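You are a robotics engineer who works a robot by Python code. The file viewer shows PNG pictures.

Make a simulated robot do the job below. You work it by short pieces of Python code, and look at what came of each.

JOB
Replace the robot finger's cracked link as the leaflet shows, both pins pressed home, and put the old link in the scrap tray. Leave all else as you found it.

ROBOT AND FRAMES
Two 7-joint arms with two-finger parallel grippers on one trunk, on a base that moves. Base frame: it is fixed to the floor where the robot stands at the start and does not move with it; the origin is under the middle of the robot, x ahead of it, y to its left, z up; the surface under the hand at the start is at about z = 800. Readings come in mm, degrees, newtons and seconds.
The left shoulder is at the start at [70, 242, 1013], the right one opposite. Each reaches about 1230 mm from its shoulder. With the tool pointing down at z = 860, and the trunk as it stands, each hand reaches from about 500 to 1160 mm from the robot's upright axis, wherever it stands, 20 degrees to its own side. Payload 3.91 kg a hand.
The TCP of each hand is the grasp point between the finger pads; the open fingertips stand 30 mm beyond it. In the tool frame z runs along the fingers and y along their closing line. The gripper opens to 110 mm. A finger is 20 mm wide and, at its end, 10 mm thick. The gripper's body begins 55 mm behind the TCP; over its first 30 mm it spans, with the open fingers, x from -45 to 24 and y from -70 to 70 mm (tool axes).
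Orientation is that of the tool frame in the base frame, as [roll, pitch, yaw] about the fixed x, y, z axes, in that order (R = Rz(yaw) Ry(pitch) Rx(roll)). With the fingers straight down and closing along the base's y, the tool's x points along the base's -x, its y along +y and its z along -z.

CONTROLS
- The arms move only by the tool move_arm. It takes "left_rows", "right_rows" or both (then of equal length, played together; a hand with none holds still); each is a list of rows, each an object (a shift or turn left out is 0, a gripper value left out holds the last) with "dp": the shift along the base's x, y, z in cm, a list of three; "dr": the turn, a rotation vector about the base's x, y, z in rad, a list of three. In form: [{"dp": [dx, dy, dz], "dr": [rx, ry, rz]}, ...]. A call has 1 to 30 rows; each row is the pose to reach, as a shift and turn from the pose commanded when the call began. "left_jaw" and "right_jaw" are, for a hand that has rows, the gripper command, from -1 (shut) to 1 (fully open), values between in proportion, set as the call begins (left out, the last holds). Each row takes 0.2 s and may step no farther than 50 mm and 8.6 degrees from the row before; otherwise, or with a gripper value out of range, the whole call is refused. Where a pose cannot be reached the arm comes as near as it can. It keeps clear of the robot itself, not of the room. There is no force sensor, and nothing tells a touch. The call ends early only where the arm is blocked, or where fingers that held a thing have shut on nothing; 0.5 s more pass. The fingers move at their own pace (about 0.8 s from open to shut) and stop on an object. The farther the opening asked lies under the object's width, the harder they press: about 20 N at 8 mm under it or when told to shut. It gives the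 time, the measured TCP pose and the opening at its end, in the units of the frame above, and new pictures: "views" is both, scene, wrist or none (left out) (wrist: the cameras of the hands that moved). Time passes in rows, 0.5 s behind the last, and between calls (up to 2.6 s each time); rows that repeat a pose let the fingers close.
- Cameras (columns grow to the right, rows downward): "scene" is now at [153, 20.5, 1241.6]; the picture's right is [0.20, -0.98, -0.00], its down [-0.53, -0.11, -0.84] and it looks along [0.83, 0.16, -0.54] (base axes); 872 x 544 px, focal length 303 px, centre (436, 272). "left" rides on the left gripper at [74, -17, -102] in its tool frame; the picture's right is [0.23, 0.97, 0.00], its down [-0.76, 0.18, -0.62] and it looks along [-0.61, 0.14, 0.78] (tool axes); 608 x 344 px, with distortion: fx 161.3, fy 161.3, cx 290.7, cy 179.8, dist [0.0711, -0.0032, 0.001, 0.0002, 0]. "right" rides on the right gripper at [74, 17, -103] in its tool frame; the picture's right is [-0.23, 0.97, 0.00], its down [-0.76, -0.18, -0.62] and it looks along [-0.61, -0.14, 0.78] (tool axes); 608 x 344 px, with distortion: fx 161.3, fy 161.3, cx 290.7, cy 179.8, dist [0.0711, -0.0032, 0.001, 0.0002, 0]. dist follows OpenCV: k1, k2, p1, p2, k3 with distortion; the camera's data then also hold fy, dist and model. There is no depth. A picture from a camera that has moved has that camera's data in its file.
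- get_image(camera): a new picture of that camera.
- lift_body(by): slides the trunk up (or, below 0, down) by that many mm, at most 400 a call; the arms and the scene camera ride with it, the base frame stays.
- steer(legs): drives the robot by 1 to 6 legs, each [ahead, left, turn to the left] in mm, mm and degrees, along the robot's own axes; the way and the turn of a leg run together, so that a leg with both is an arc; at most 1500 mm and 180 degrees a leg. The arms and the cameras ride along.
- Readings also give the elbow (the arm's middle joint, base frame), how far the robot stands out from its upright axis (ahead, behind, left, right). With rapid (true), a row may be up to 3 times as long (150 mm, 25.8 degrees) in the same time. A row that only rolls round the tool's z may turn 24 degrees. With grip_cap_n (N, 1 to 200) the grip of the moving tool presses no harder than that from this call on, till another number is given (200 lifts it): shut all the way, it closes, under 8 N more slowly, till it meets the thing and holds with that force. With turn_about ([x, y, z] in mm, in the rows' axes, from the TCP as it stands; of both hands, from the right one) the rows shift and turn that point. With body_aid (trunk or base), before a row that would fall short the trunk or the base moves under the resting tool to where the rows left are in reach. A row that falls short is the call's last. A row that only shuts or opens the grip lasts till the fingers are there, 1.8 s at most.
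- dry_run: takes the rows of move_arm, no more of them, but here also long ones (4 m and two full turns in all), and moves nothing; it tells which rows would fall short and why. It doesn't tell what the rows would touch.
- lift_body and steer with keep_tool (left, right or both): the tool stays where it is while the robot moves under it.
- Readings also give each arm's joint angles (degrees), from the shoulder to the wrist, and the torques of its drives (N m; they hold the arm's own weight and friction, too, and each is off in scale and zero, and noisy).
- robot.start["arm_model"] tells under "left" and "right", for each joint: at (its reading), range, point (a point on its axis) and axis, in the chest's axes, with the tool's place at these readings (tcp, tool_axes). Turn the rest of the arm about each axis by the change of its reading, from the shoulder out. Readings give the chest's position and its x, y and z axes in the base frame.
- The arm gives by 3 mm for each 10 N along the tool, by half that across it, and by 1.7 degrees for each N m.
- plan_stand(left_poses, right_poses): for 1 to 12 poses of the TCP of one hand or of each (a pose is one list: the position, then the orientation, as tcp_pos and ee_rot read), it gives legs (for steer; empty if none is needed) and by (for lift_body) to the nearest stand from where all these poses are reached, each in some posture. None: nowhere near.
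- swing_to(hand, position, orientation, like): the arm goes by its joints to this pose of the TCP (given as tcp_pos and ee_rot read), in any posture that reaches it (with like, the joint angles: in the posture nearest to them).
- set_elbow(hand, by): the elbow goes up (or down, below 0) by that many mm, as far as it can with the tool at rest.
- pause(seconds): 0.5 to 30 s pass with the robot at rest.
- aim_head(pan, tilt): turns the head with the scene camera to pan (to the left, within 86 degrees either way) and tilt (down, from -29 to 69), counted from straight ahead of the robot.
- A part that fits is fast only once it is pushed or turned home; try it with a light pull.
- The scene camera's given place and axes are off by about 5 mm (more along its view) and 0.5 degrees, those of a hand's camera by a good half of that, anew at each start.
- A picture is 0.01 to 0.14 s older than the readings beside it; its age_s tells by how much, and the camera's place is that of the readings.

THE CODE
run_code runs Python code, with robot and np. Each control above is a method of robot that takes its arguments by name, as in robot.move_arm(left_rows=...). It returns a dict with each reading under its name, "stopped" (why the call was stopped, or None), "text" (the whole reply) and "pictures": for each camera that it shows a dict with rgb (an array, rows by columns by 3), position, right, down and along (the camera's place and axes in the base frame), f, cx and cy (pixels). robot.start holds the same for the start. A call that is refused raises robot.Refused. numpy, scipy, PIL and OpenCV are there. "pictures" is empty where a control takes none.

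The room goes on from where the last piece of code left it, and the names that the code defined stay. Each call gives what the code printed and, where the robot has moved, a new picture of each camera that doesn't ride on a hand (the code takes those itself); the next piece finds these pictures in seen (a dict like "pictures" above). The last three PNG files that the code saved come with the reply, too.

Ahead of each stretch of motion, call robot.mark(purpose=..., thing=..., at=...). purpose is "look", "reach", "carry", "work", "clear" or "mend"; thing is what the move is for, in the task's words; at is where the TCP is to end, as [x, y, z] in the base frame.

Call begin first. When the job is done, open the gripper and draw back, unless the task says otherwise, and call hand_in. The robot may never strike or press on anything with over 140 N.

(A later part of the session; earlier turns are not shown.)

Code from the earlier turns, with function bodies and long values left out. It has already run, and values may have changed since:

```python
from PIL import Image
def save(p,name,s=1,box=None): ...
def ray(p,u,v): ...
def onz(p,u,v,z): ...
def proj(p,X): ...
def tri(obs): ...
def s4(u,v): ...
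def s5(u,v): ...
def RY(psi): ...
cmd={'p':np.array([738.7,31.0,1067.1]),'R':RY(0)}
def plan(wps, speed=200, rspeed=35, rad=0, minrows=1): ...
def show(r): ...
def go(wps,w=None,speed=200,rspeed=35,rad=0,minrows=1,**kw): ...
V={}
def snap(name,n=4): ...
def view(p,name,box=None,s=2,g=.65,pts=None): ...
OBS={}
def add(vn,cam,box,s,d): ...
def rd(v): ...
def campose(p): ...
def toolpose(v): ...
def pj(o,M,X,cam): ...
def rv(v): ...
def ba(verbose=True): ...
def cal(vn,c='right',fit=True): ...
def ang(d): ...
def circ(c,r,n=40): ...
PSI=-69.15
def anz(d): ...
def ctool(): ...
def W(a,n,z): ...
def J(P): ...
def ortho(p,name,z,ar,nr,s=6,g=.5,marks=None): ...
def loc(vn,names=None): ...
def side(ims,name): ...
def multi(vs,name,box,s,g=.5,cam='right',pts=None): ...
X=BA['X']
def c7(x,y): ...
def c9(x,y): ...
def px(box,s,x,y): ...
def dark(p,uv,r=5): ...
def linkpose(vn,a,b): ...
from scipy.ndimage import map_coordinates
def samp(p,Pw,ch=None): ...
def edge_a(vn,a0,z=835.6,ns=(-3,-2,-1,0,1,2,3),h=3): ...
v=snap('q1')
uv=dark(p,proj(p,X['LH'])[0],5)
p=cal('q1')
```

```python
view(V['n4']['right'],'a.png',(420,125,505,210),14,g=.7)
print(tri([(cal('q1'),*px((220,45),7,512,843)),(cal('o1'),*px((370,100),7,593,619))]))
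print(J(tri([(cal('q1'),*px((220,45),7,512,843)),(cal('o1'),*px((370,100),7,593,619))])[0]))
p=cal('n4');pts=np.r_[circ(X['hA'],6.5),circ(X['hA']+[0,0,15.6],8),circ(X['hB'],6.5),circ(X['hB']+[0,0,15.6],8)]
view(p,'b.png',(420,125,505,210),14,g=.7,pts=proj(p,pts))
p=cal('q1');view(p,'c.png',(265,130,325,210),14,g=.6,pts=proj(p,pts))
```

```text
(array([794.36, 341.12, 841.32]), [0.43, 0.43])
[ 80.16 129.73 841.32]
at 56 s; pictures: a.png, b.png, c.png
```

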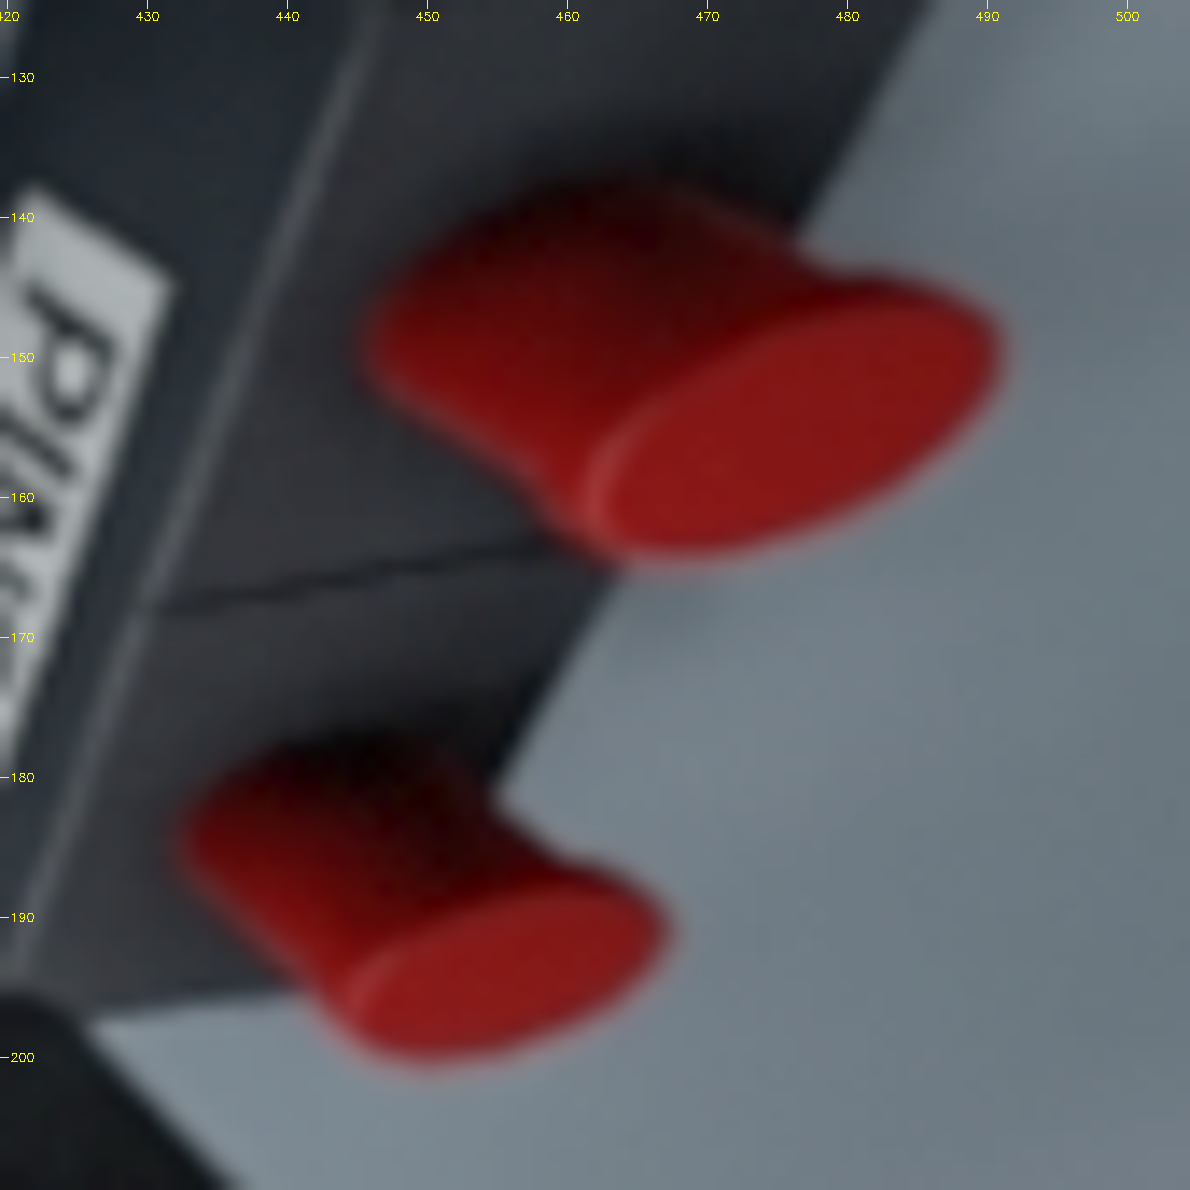

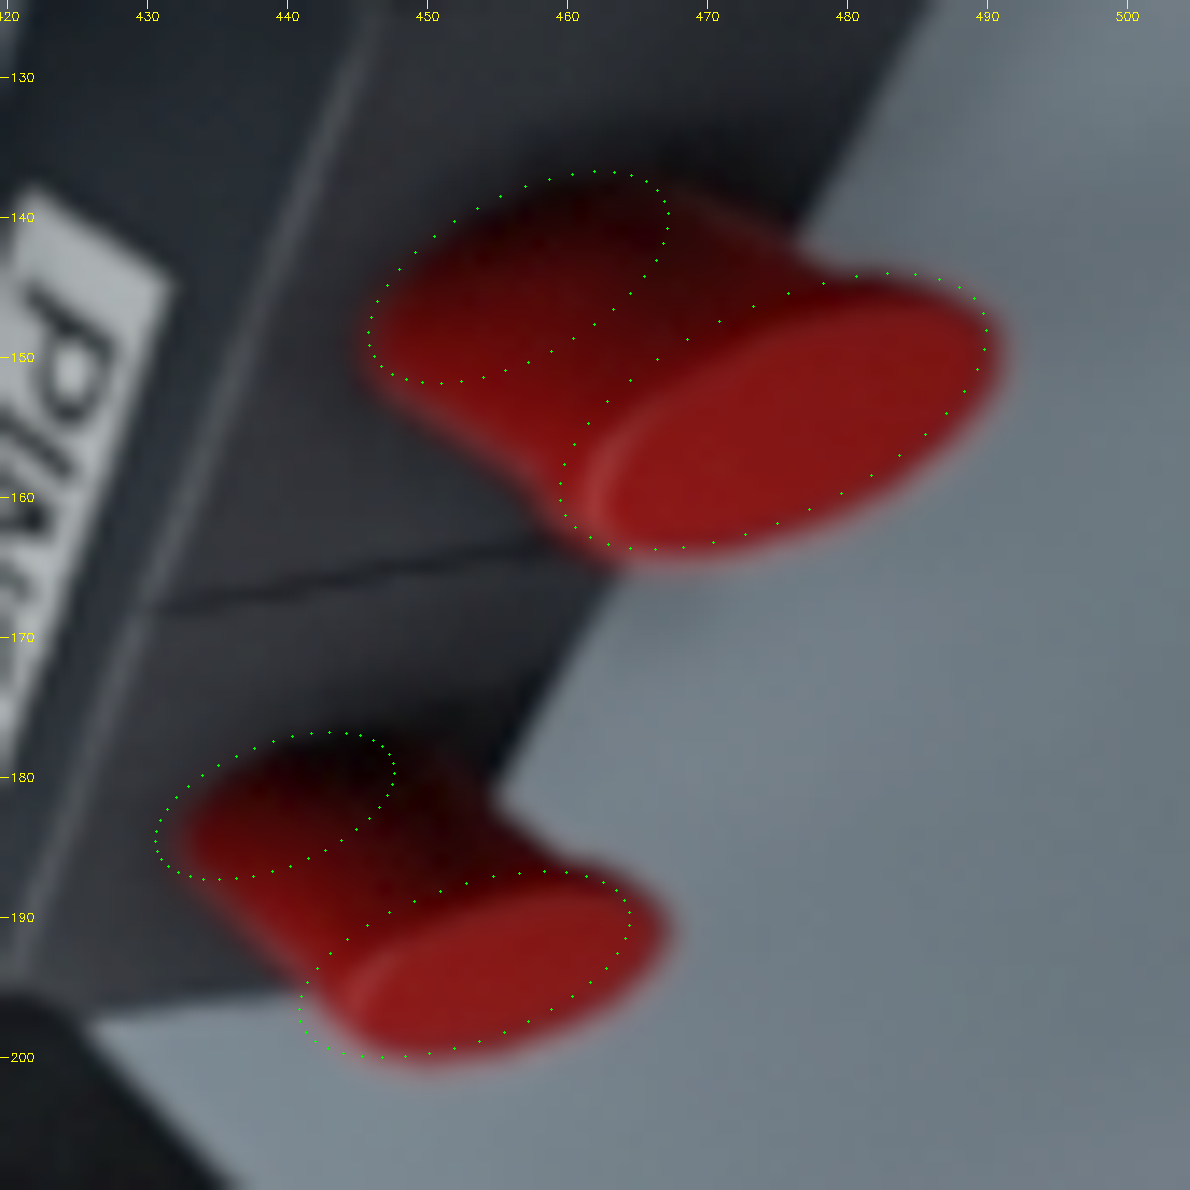

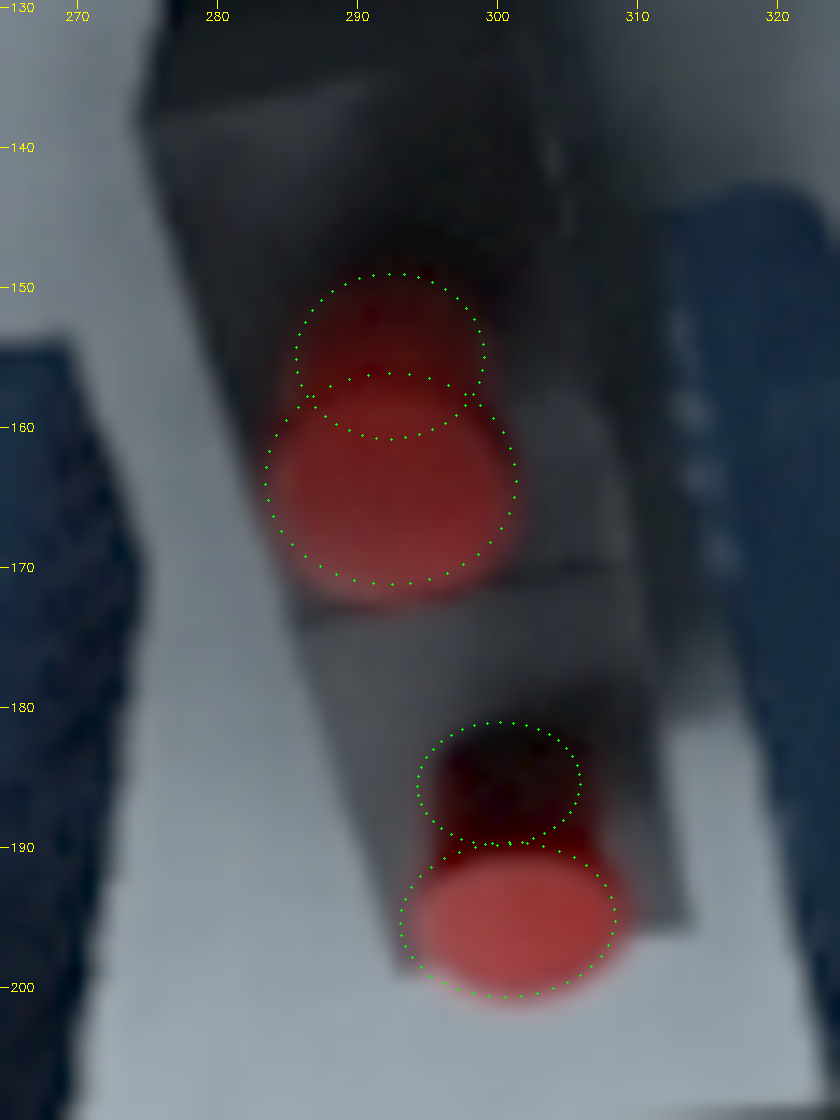

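```python
r=go([(cmd['p'],PSI)],w=0,minrows=2)
v=snap('q2')
robot.mark(purpose='carry',thing='inner pin',at=list(W(0.4,-.4,871)))
go([(W(78.8,130,886),PSI)],speed=45)
snap('q2b')
go([(W(78.8,130,910),PSI),(W(0,0,910),PSI),(W(0,0,895),PSI)],speed=120,rad=14)
v=snap('q3');view(v['right'],'a.png',(220,45,390,220),7,g=.55);multi(['q2','q2b','q3'],'b.png',(280,132,304,178),20);multi(['u1','q3'],'c.png',(405,275,465,325),12,cam='scene')
print(J(toolpose(v)[0]))
```

```text
t 56.8 stop None pos [793.7, 341.4, 860.8] rot [-179.6, 0.2, 111.0] w 14.5 | cmd [794.12 342.49 858.  ] err [-0.42 -1.09  2.8 ]
   q [97.1, -8.6, -95.0, 63.8, -81.4, 87.6, -39.1] tau [69.54, 0.97, 10.03, -2.87, -0.52, -0.09, -0.51] chest [8.6, 4.2, 1011.3]
t 58.1 stop None pos [795.1, 342.3, 887.8] rot [-179.7, 0.1, 111.0] w 14.5 | cmd [794.12 342.49 886.  ] err [ 0.98 -0.19  1.8 ]
   q [98.5, -8.6, -93.9, 63.5, -80.5, 89.0, -39.2] tau [68.4, 2.21, 9.53, -3.25, -0.57, 0.1, -0.33] chest [8.5, 4.2, 1011.3]
t 60.3 stop None pos [644.0, 370.6, 897.1] rot [-179.7, 0.2, 111.0] w 14.5 | cmd [644.62 370.03 895.  ] err [-0.62  0.57  2.1 ]
   q [101.1, -7.9, -93.1, 81.9, -78.8, 87.0, -21.8] tau [62.91, 2.77, 13.02, -4.19, -0.61, 0.27, -0.36] chest [8.4, 4.3, 1011.7]
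[  1.11  -0.35 897.06]
at 60 s; pictures: scene, a.png, b.png, c.png
```

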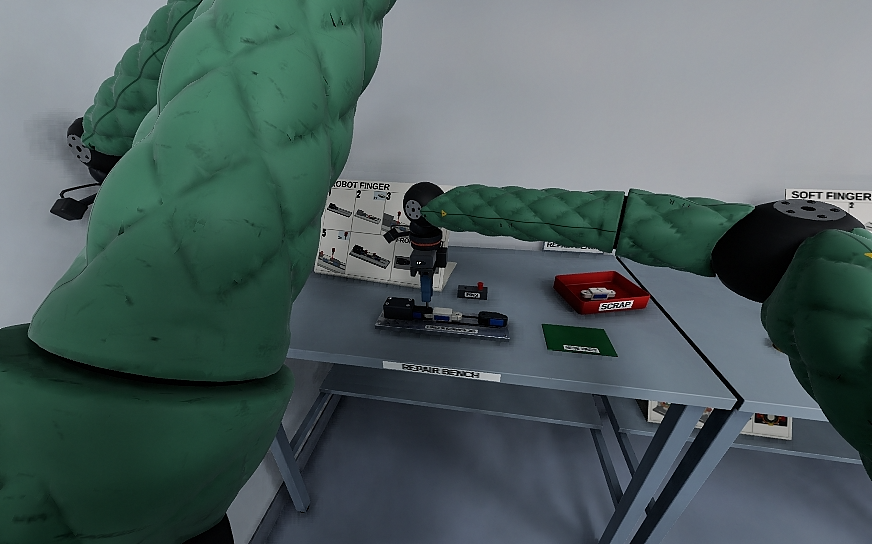

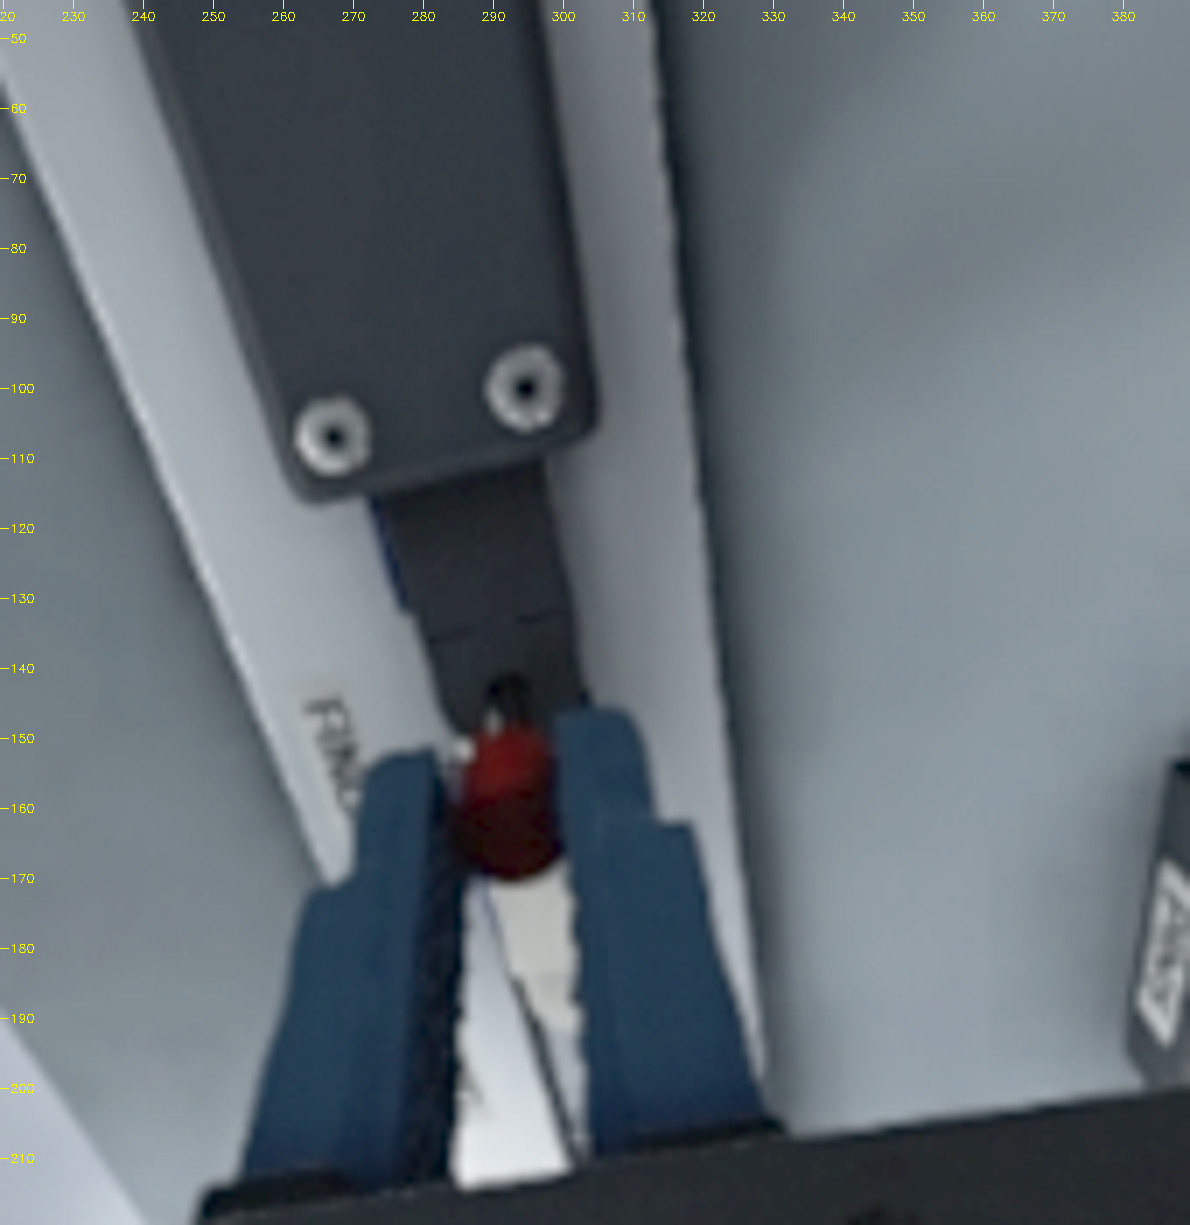

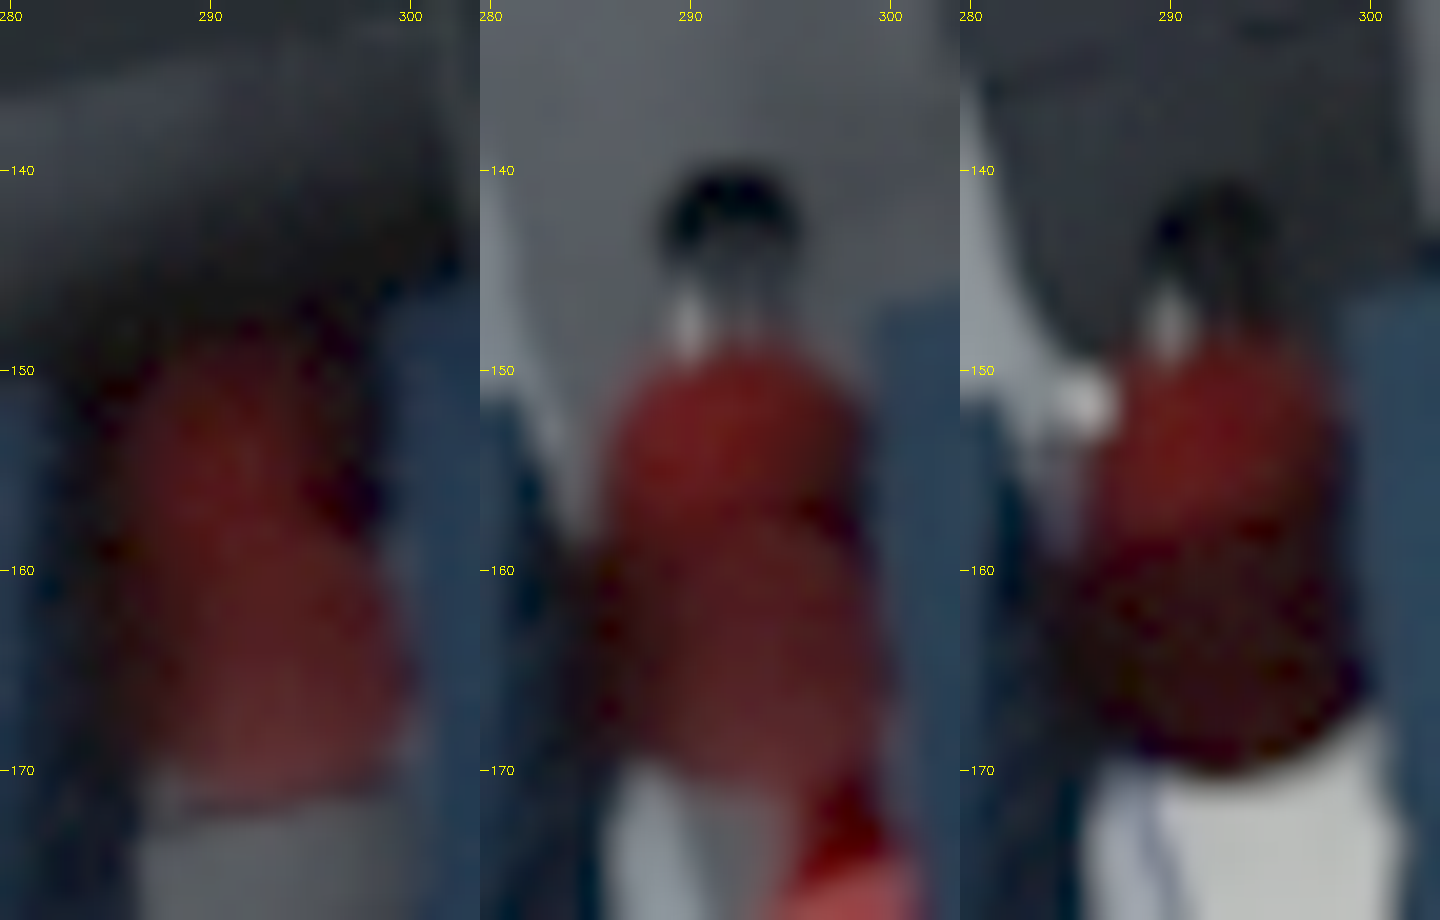

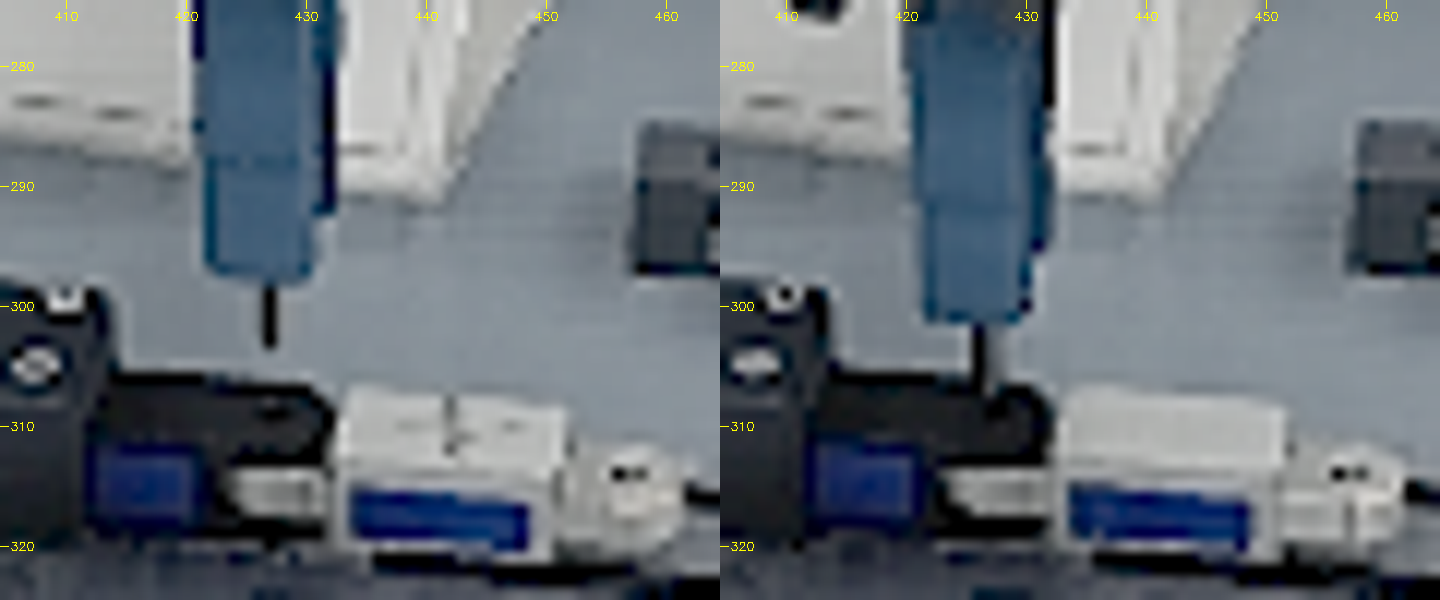

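```python
add('q3','right',(220,45),7,dict(bs1=(333,436),bs2=(525,387)))
t,R=loc('q3');print('hole in tool',R.T@(X['H1']-t),proj(cal('q3'),X['H1']))
def auto(vn,names,r=5):
    p=cal(vn,fit=False)
    for k in names:
        rr=r if not isinstance(k,tuple) else k[1]; k=k if not isinstance(k,tuple) else k[0]
        OBS[k][(vn,'right')]=tuple(dark(p,proj(p,X[k])[0],rr))
    return loc(vn)
for k in['q1','q2','q2b']:
    t,R=auto(k,[('H1',10)]);print('hA in tool',R.T@(X['hA']-t))
for k in['g1','c1','u1']:
    t,R=auto(k,[('bs1',3),('bs2',3)]);print('H1 in tool',R.T@(X['H1']-t))
def pinpts(x,y,zt,dx=0,dy=0): return proj(ctool(),np.r_[circ([x,y,zt],8),circ([x+dx*.4,y+dy*.4,zt+16],6.5),circ([x+dx,y+dy,zt+35],2.5,12),circ([x+dx,y+dy,zt+38],1.2,8)])
multi(['q2b','q3'],'a.png',(280,132,304,178),22,pts=pinpts(1.3,0,19.6))
multi(['u1','p1'],'b.png',(280,132,304,178),22,pts=pinpts(1.2,0,17.5))
```

```text
q3 tcp [  0.12  -0.08 896.93] cmd [  0.   0. 895.] e [-0.1   1.02 -0.13  0.01  0.   -0.  ] res {'bs1': 0.1, 'bs2': 0.1}
   tool z [ 0.16 -0.12] yaw vs jig 0.1
hole in tool [-0.12 -0.21 61.35] [[292.27 143.53]]
q1 tcp [ 80.1  129.63 860.86] cmd [ 78.8 130.  858. ] e [-0.58  0.08  0.82 -0.01  0.01 -0.02] res {'hd2': 0.2, 'hd3': 0.1, 'hdb1': 0.2, 'H1': 0.0}
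   tool z [ 0.09 -0.1 ] yaw vs jig 0.25
hA in tool [ 0.31 -0.1  35.61]
q2 tcp [ 80.69 129.59 860.29] cmd [ 78.8 130.  858. ] e [ 0.09 -0.61  0.09 -0.    0.01  0.03] res {'H1': 0.1}
   tool z [ 0.18 -0.27] yaw vs jig 0.19
hA in tool [ 0.95  0.03 35.04]
q2b tcp [ 80.05 129.87 887.59] cmd [ 78.8 130.  886. ] e [-0.55  0.08  0.43  0.01  0.04  0.  ] res {'H1': 0.1}
   tool z [ 0.08 -0.14] yaw vs jig 0.13
hA in tool [ 0.29 -0.25 62.34]
g1 tcp [  1.27  -0.06 868.79] cmd [  0.3   1.2 868. ] e [ 0.88 -0.04  0.09  0.01  0.02  0.03] res {'hA': 0.3, 'pin1': 0.4, 'ck1': 0.6, 'ck2': 0.3, 'bs1': 0.1, 'bs2': 0.1, 'LH': 0.1}
   tool z [ 0.13 -0.05] yaw vs jig 0.08
H1 in tool [ 0.92 -0.33 33.2 ]
c1 tcp [  0.52  -0.17 867.95] cmd [  0.3   1.2 868. ] e [ 0.73 -0.32  0.14 -0.   -0.   -0.  ] res {'bs1': 0.2, 'bs2': 0.1}
   tool z [ 0.12 -0.21] yaw vs jig 0.03
H1 in tool [ 0.17 -0.13 32.37]
u1 tcp [  1.07   1.03 906.14] cmd [  0.3   1.2 905. ] e [-0.72  0.2   0.09  0.    0.01  0.01] res {'bs1': 0.2, 'bs2': 0.1, 'H1': 0.1}
   tool z [ 0.17 -0.09] yaw vs jig 0.14
H1 in tool [ 0.87 -1.33 70.56]
at 60 s; pictures: a.png, b.png
```

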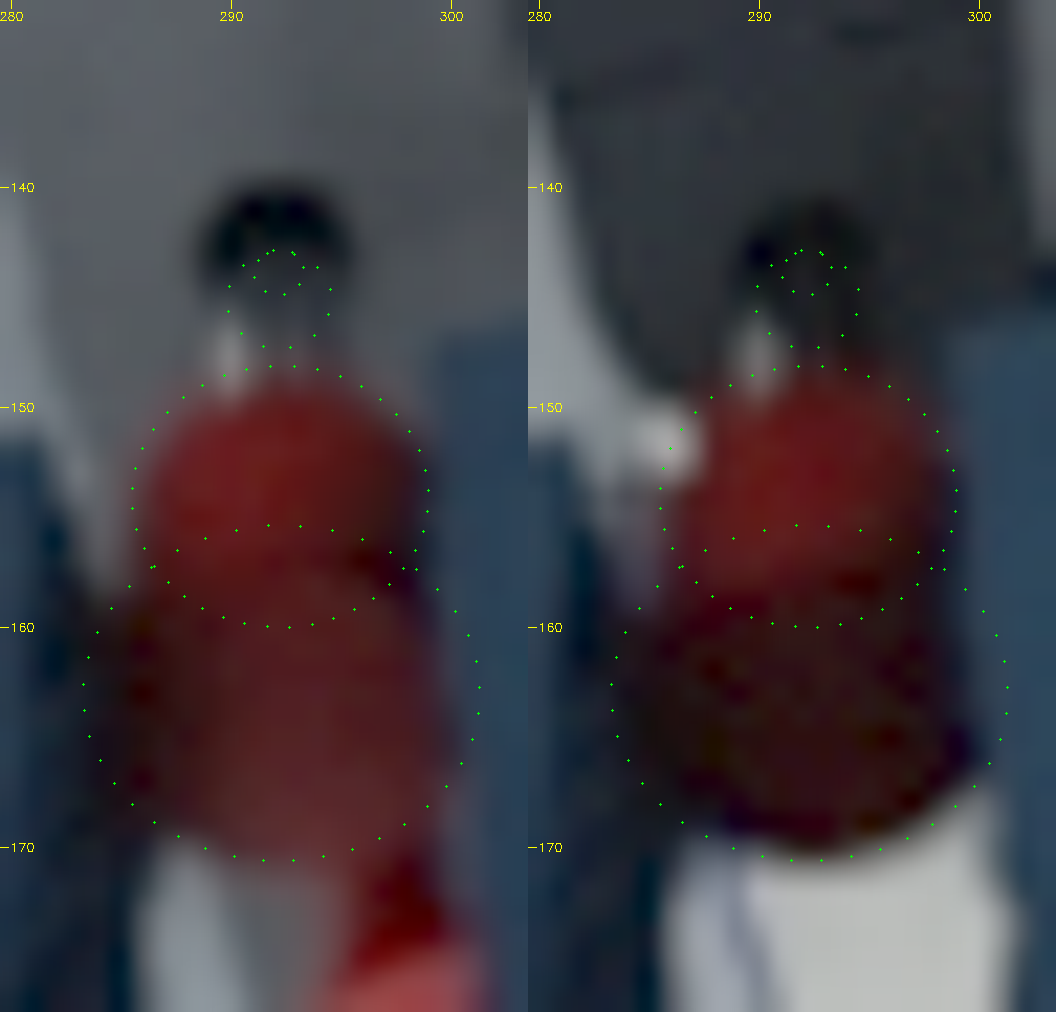

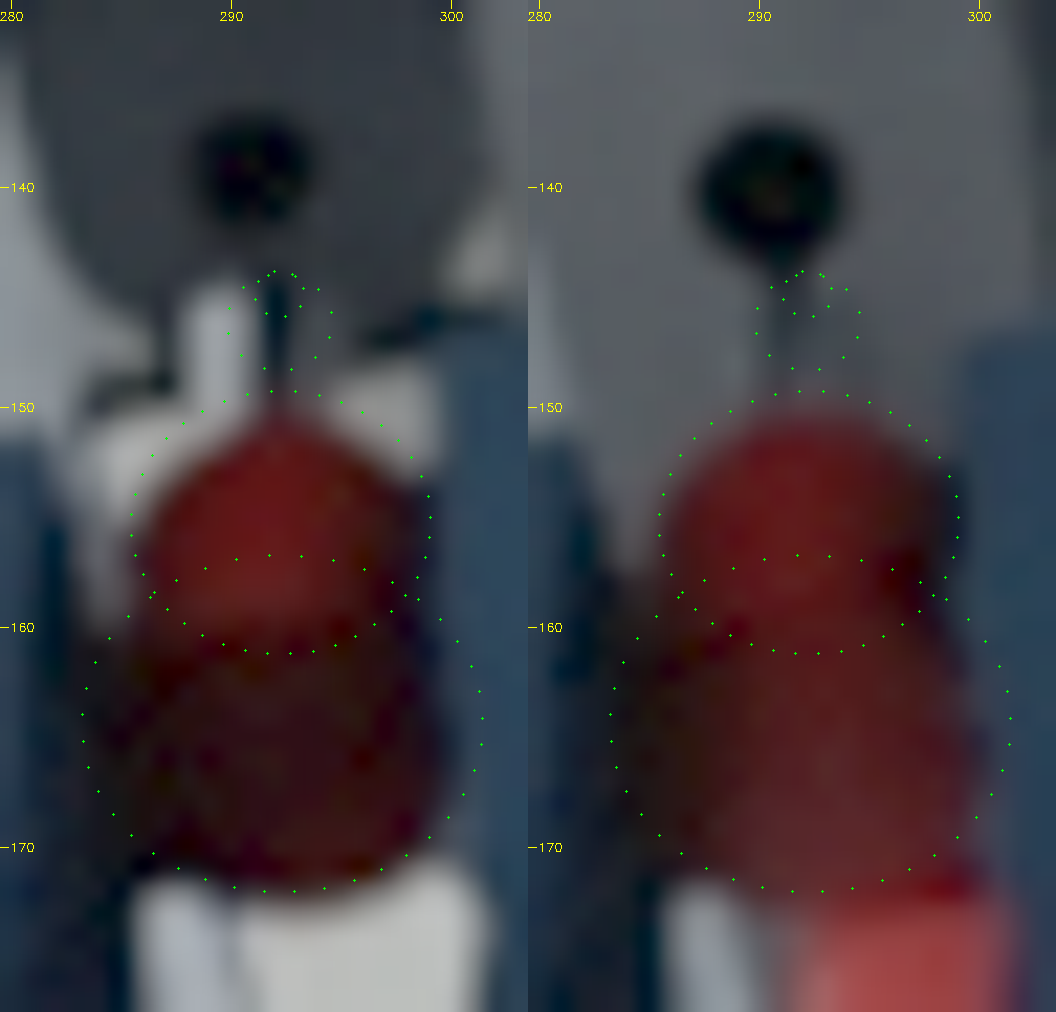

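```python
robot.mark(purpose='work',thing='inner pin',at=list(W(1,-.2,870.5)))
go([(W(.7,-.05,893.5),PSI),(W(.7,-.05,879),PSI)],speed=14)
v=snap('q4');t,R=auto('q4',[('bs1',3),('bs2',3)]);print('H1 in tool',R.T@(X['H1']-t))
multi(['q3','q4'],'b.png',(278,132,306,178),22,pts=pinpts(1,0,19.6));multi(['q3','q4'],'c.png',(405,275,465,325),12,cam='scene')
```

```text
t 61.9 stop None pos [645.3, 371.3, 880.8] rot [-179.6, 0.2, 111.0] w 14.5 | cmd [644.82 369.36 879.  ] err [0.48 1.94 1.8 ]
   q [100.2, -7.9, -93.9, 82.1, -79.5, 86.3, -21.8] tau [61.21, 2.32, 10.53, -5.15, -0.65, 0.07, -0.39] chest [8.0, 4.1, 1011.7]
q4 tcp [  0.91   0.12 881.17] cmd [  0.7   -0.05 879.  ] e [-0.25  0.11  0.01  0.    0.    0.01] res {'bs1': 0.1, 'bs2': 0.1}
   tool z [ 0.21 -0.3 ] yaw vs jig 0.24
H1 in tool [ 0.66 -0.3  45.59]
at 62 s; pictures: scene, b.png, c.png
```

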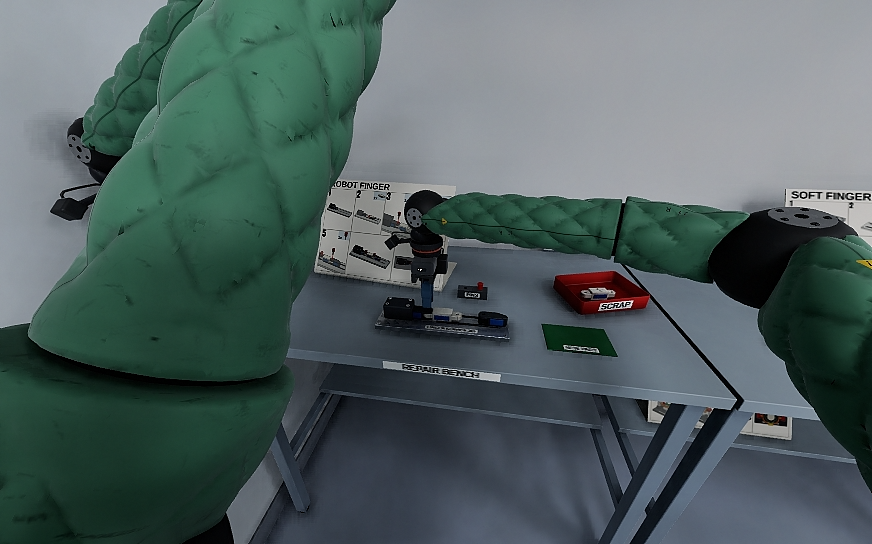

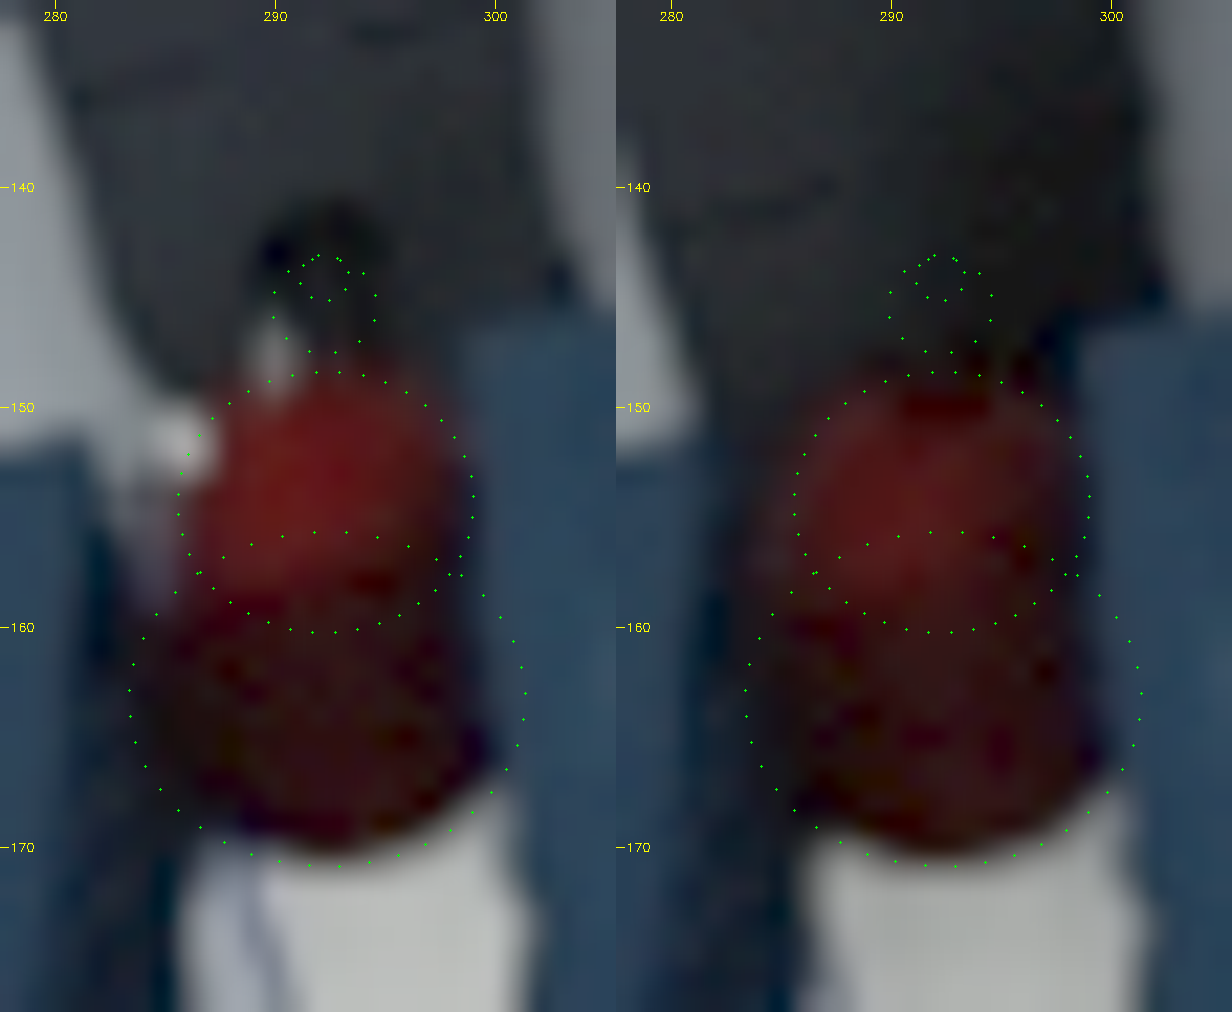

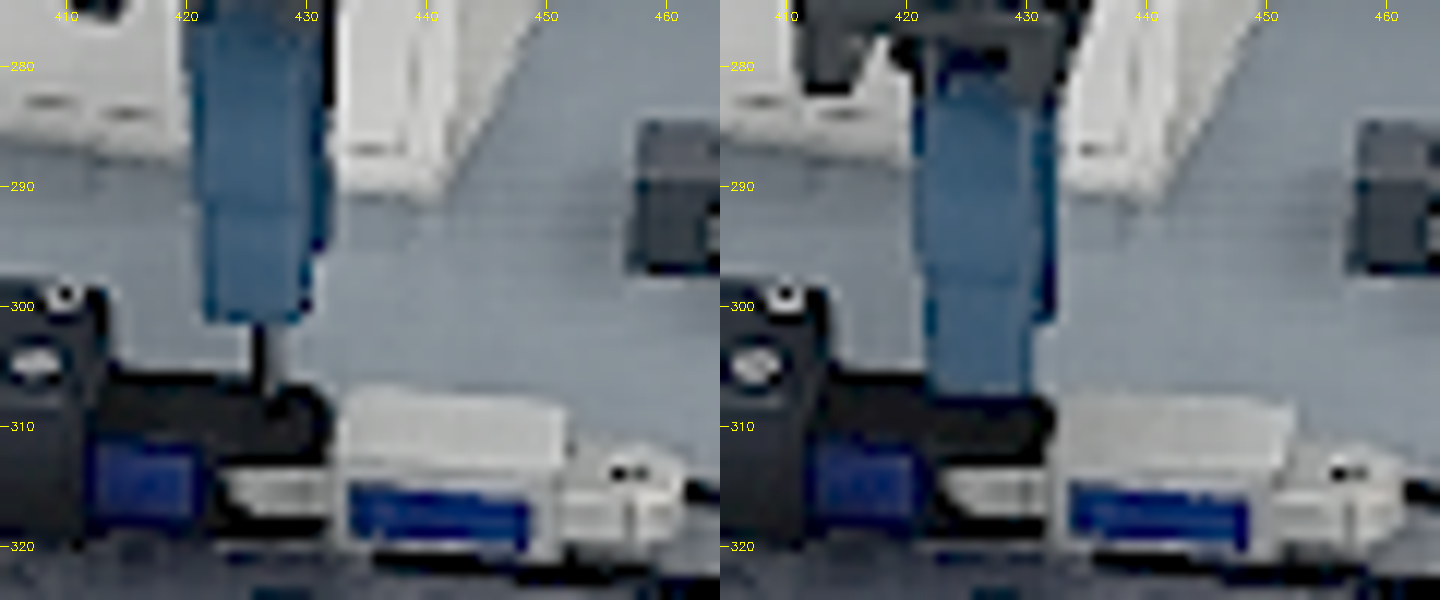

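```python
go([(W(.7,-.15,863.5),PSI)],speed=14)
v=snap('q5');t,R=auto('q5',[('bs1',3),('bs2',3)]);print('H1 in tool',R.T@(X['H1']-t),toolpose(v)[0])
multi(['q4','q5','c1'],'b.png',(280,140,304,182),20,pts=pinpts(1,0,19.6));multi(['c1','q5'],'c.png',(405,275,465,325),12,cam='scene')
```

```text
t 63.6 stop None pos [643.0, 370.2, 870.2] rot [-179.7, 0.1, 111.0] w 14.6 | cmd [644.73 369.32 863.5 ] err [-1.73  0.88  6.7 ]
   q [99.5, -7.8, -94.5, 82.3, -80.2, 85.5, -21.6] tau [53.91, 4.06, 6.0, -5.37, -0.79, 0.52, -0.43] chest [8.0, 3.9, 1012.5]
q5 tcp [  1.17  -0.41 869.64] cmd [  0.7   -0.15 863.5 ] e [-0.34 -0.98  0.21 -0.    0.    0.01] res {'bs1': 0.1, 'bs2': 0.0}
   tool z [-0.01 -0.14] yaw vs jig 0.23
H1 in tool [ 0.75  0.08 34.06] [645.   369.78 869.43]
at 64 s; pictures: scene, b.png, c.png
```

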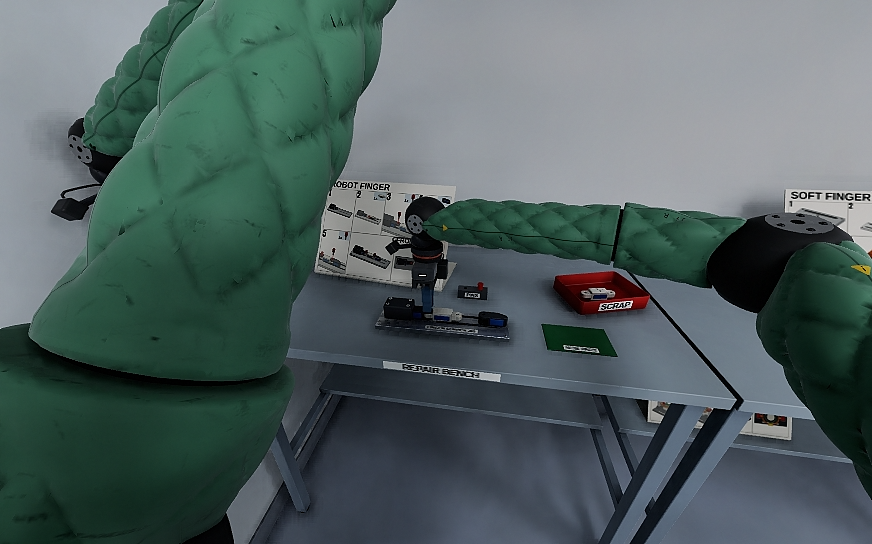

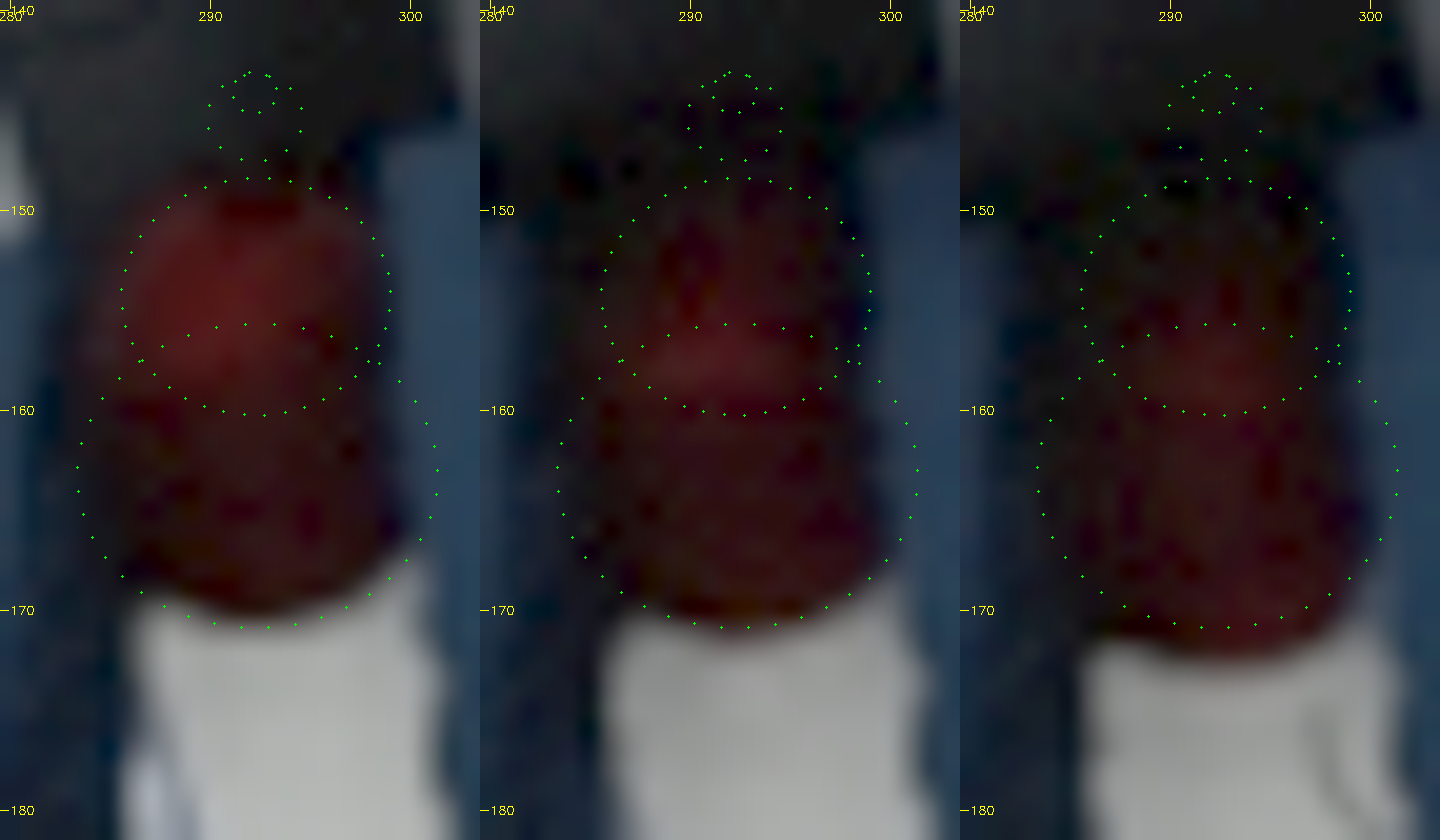

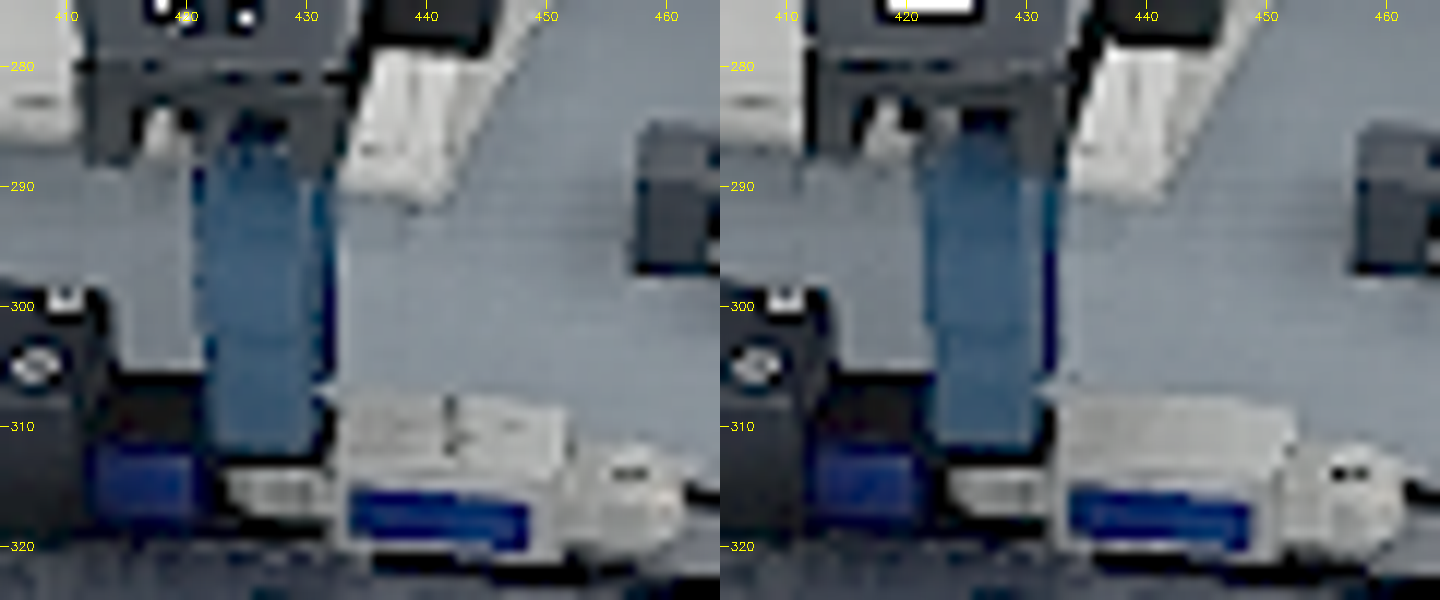

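```python
go([(W(.7,-.2,867.8),PSI)])
v=snap('q6');t,R=auto('q6',[('bs1',3),('bs2',3)]);print('H1 in tool',R.T@(X['H1']-t))
go([(cmd['p'],PSI)],w=0,grip_cap_n=1)
v=snap('q7');t,R=auto('q7',[('bs1',3),('bs2',3)]);print('H1 in tool',R.T@(X['H1']-t))
def headedge(vn,a0=0.4,n0=-.4): 
    a=np.arange(a0+5,a0+11.01,.05);pr=samp(cal(vn),[[W(x,n0+n,851.1) for x in a] for n in(-2,-1,0,1,2)],V[vn]['right']['rgb'][...,1].astype(float)).mean(0)
    return round(a[np.argmax(np.gradient(pr))],2)
for k in['g1','c1','q5','q6','q7']: print(k,headedge(k))
```

```text
t 64.1 stop None pos [643.2, 370.3, 870.0] rot [-179.6, 0.2, 111.0] w 14.5 | cmd [644.68 369.3  867.8 ] err [-1.48  1.    2.2 ]
   q [99.6, -7.9, -94.5, 82.3, -80.0, 85.7, -21.6] tau [61.15, 2.95, 10.05, -4.4, -0.79, -0.01, -0.42] chest [8.3, 4.0, 1012.9]
q6 tcp [  1.2   -0.48 869.03] cmd [  0.7  -0.2 867.8] e [ 1.36 -0.43  0.15 -0.   -0.   -0.01] res {'bs1': 0.2, 'bs2': 0.1}
   tool z [ 0.23 -0.29] yaw vs jig 0.11
H1 in tool [ 0.91  0.23 33.45]
t 64.7 stop None pos [643.2, 370.1, 869.8] rot [-179.9, 0.1, 111.0] w 15.2 | cmd [644.68 369.3  867.8 ] err [-1.48  0.8   2.  ]
   q [99.6, -7.8, -94.5, 82.5, -80.3, 85.5, -21.5] tau [60.9, 2.34, 10.53, -3.99, -0.71, 0.17, -0.34] chest [8.3, 4.2, 1013.1]
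q7 tcp [  1.55  -0.39 868.58] cmd [  0.7  -0.2 867.8] e [ 0.19  0.5  -0.05  0.   -0.   -0.  ] res {'bs1': 0.1, 'bs2': 0.1}
   tool z [ 0.08 -0.12] yaw vs jig 0.17
H1 in tool [ 1.18  0.04 33.  ]
g1 8.35
c1 8.3
q5 8.35
q6 8.2
q7 8.25
at 65 s; pictures: scene
```

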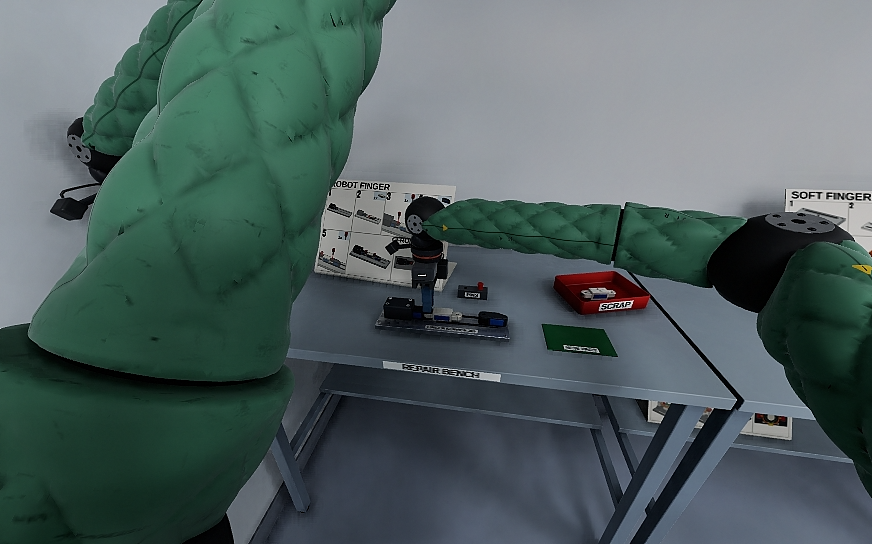

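```python
go([(W(.7,-.2,873),PSI)],speed=9)
v=snap('q8');t,R=auto('q8',[('bs1',3),('bs2',3)]);print('H1 in tool',R.T@(X['H1']-t));print(headedge('q8'))
multi(['q7','q8'],'b.png',(265,125,320,205),12)
```

```text
t 65.9 stop None pos [644.5, 368.7, 873.7] rot [179.8, 0.1, 111.0] w 16.0 | cmd [644.68 369.3  873.  ] err [-0.18 -0.6   0.7 ]
   q [99.9, -7.7, -94.3, 82.6, -80.2, 85.6, -21.3] tau [63.58, 0.51, 12.98, -4.38, -0.37, 0.42, -0.53] chest [8.8, 4.3, 1013.1]
q8 tcp [  1.17  -0.62 874.29] cmd [  0.7  -0.2 873. ] e [ 0.35 -0.54  0.14 -0.   -0.   -0.  ] res {'bs1': 0.1, 'bs2': 0.1}
   tool z [0.1  0.27] yaw vs jig 0.18
H1 in tool [ 0.82  0.01 38.71]
8.5
at 66 s; pictures: scene, b.png
```

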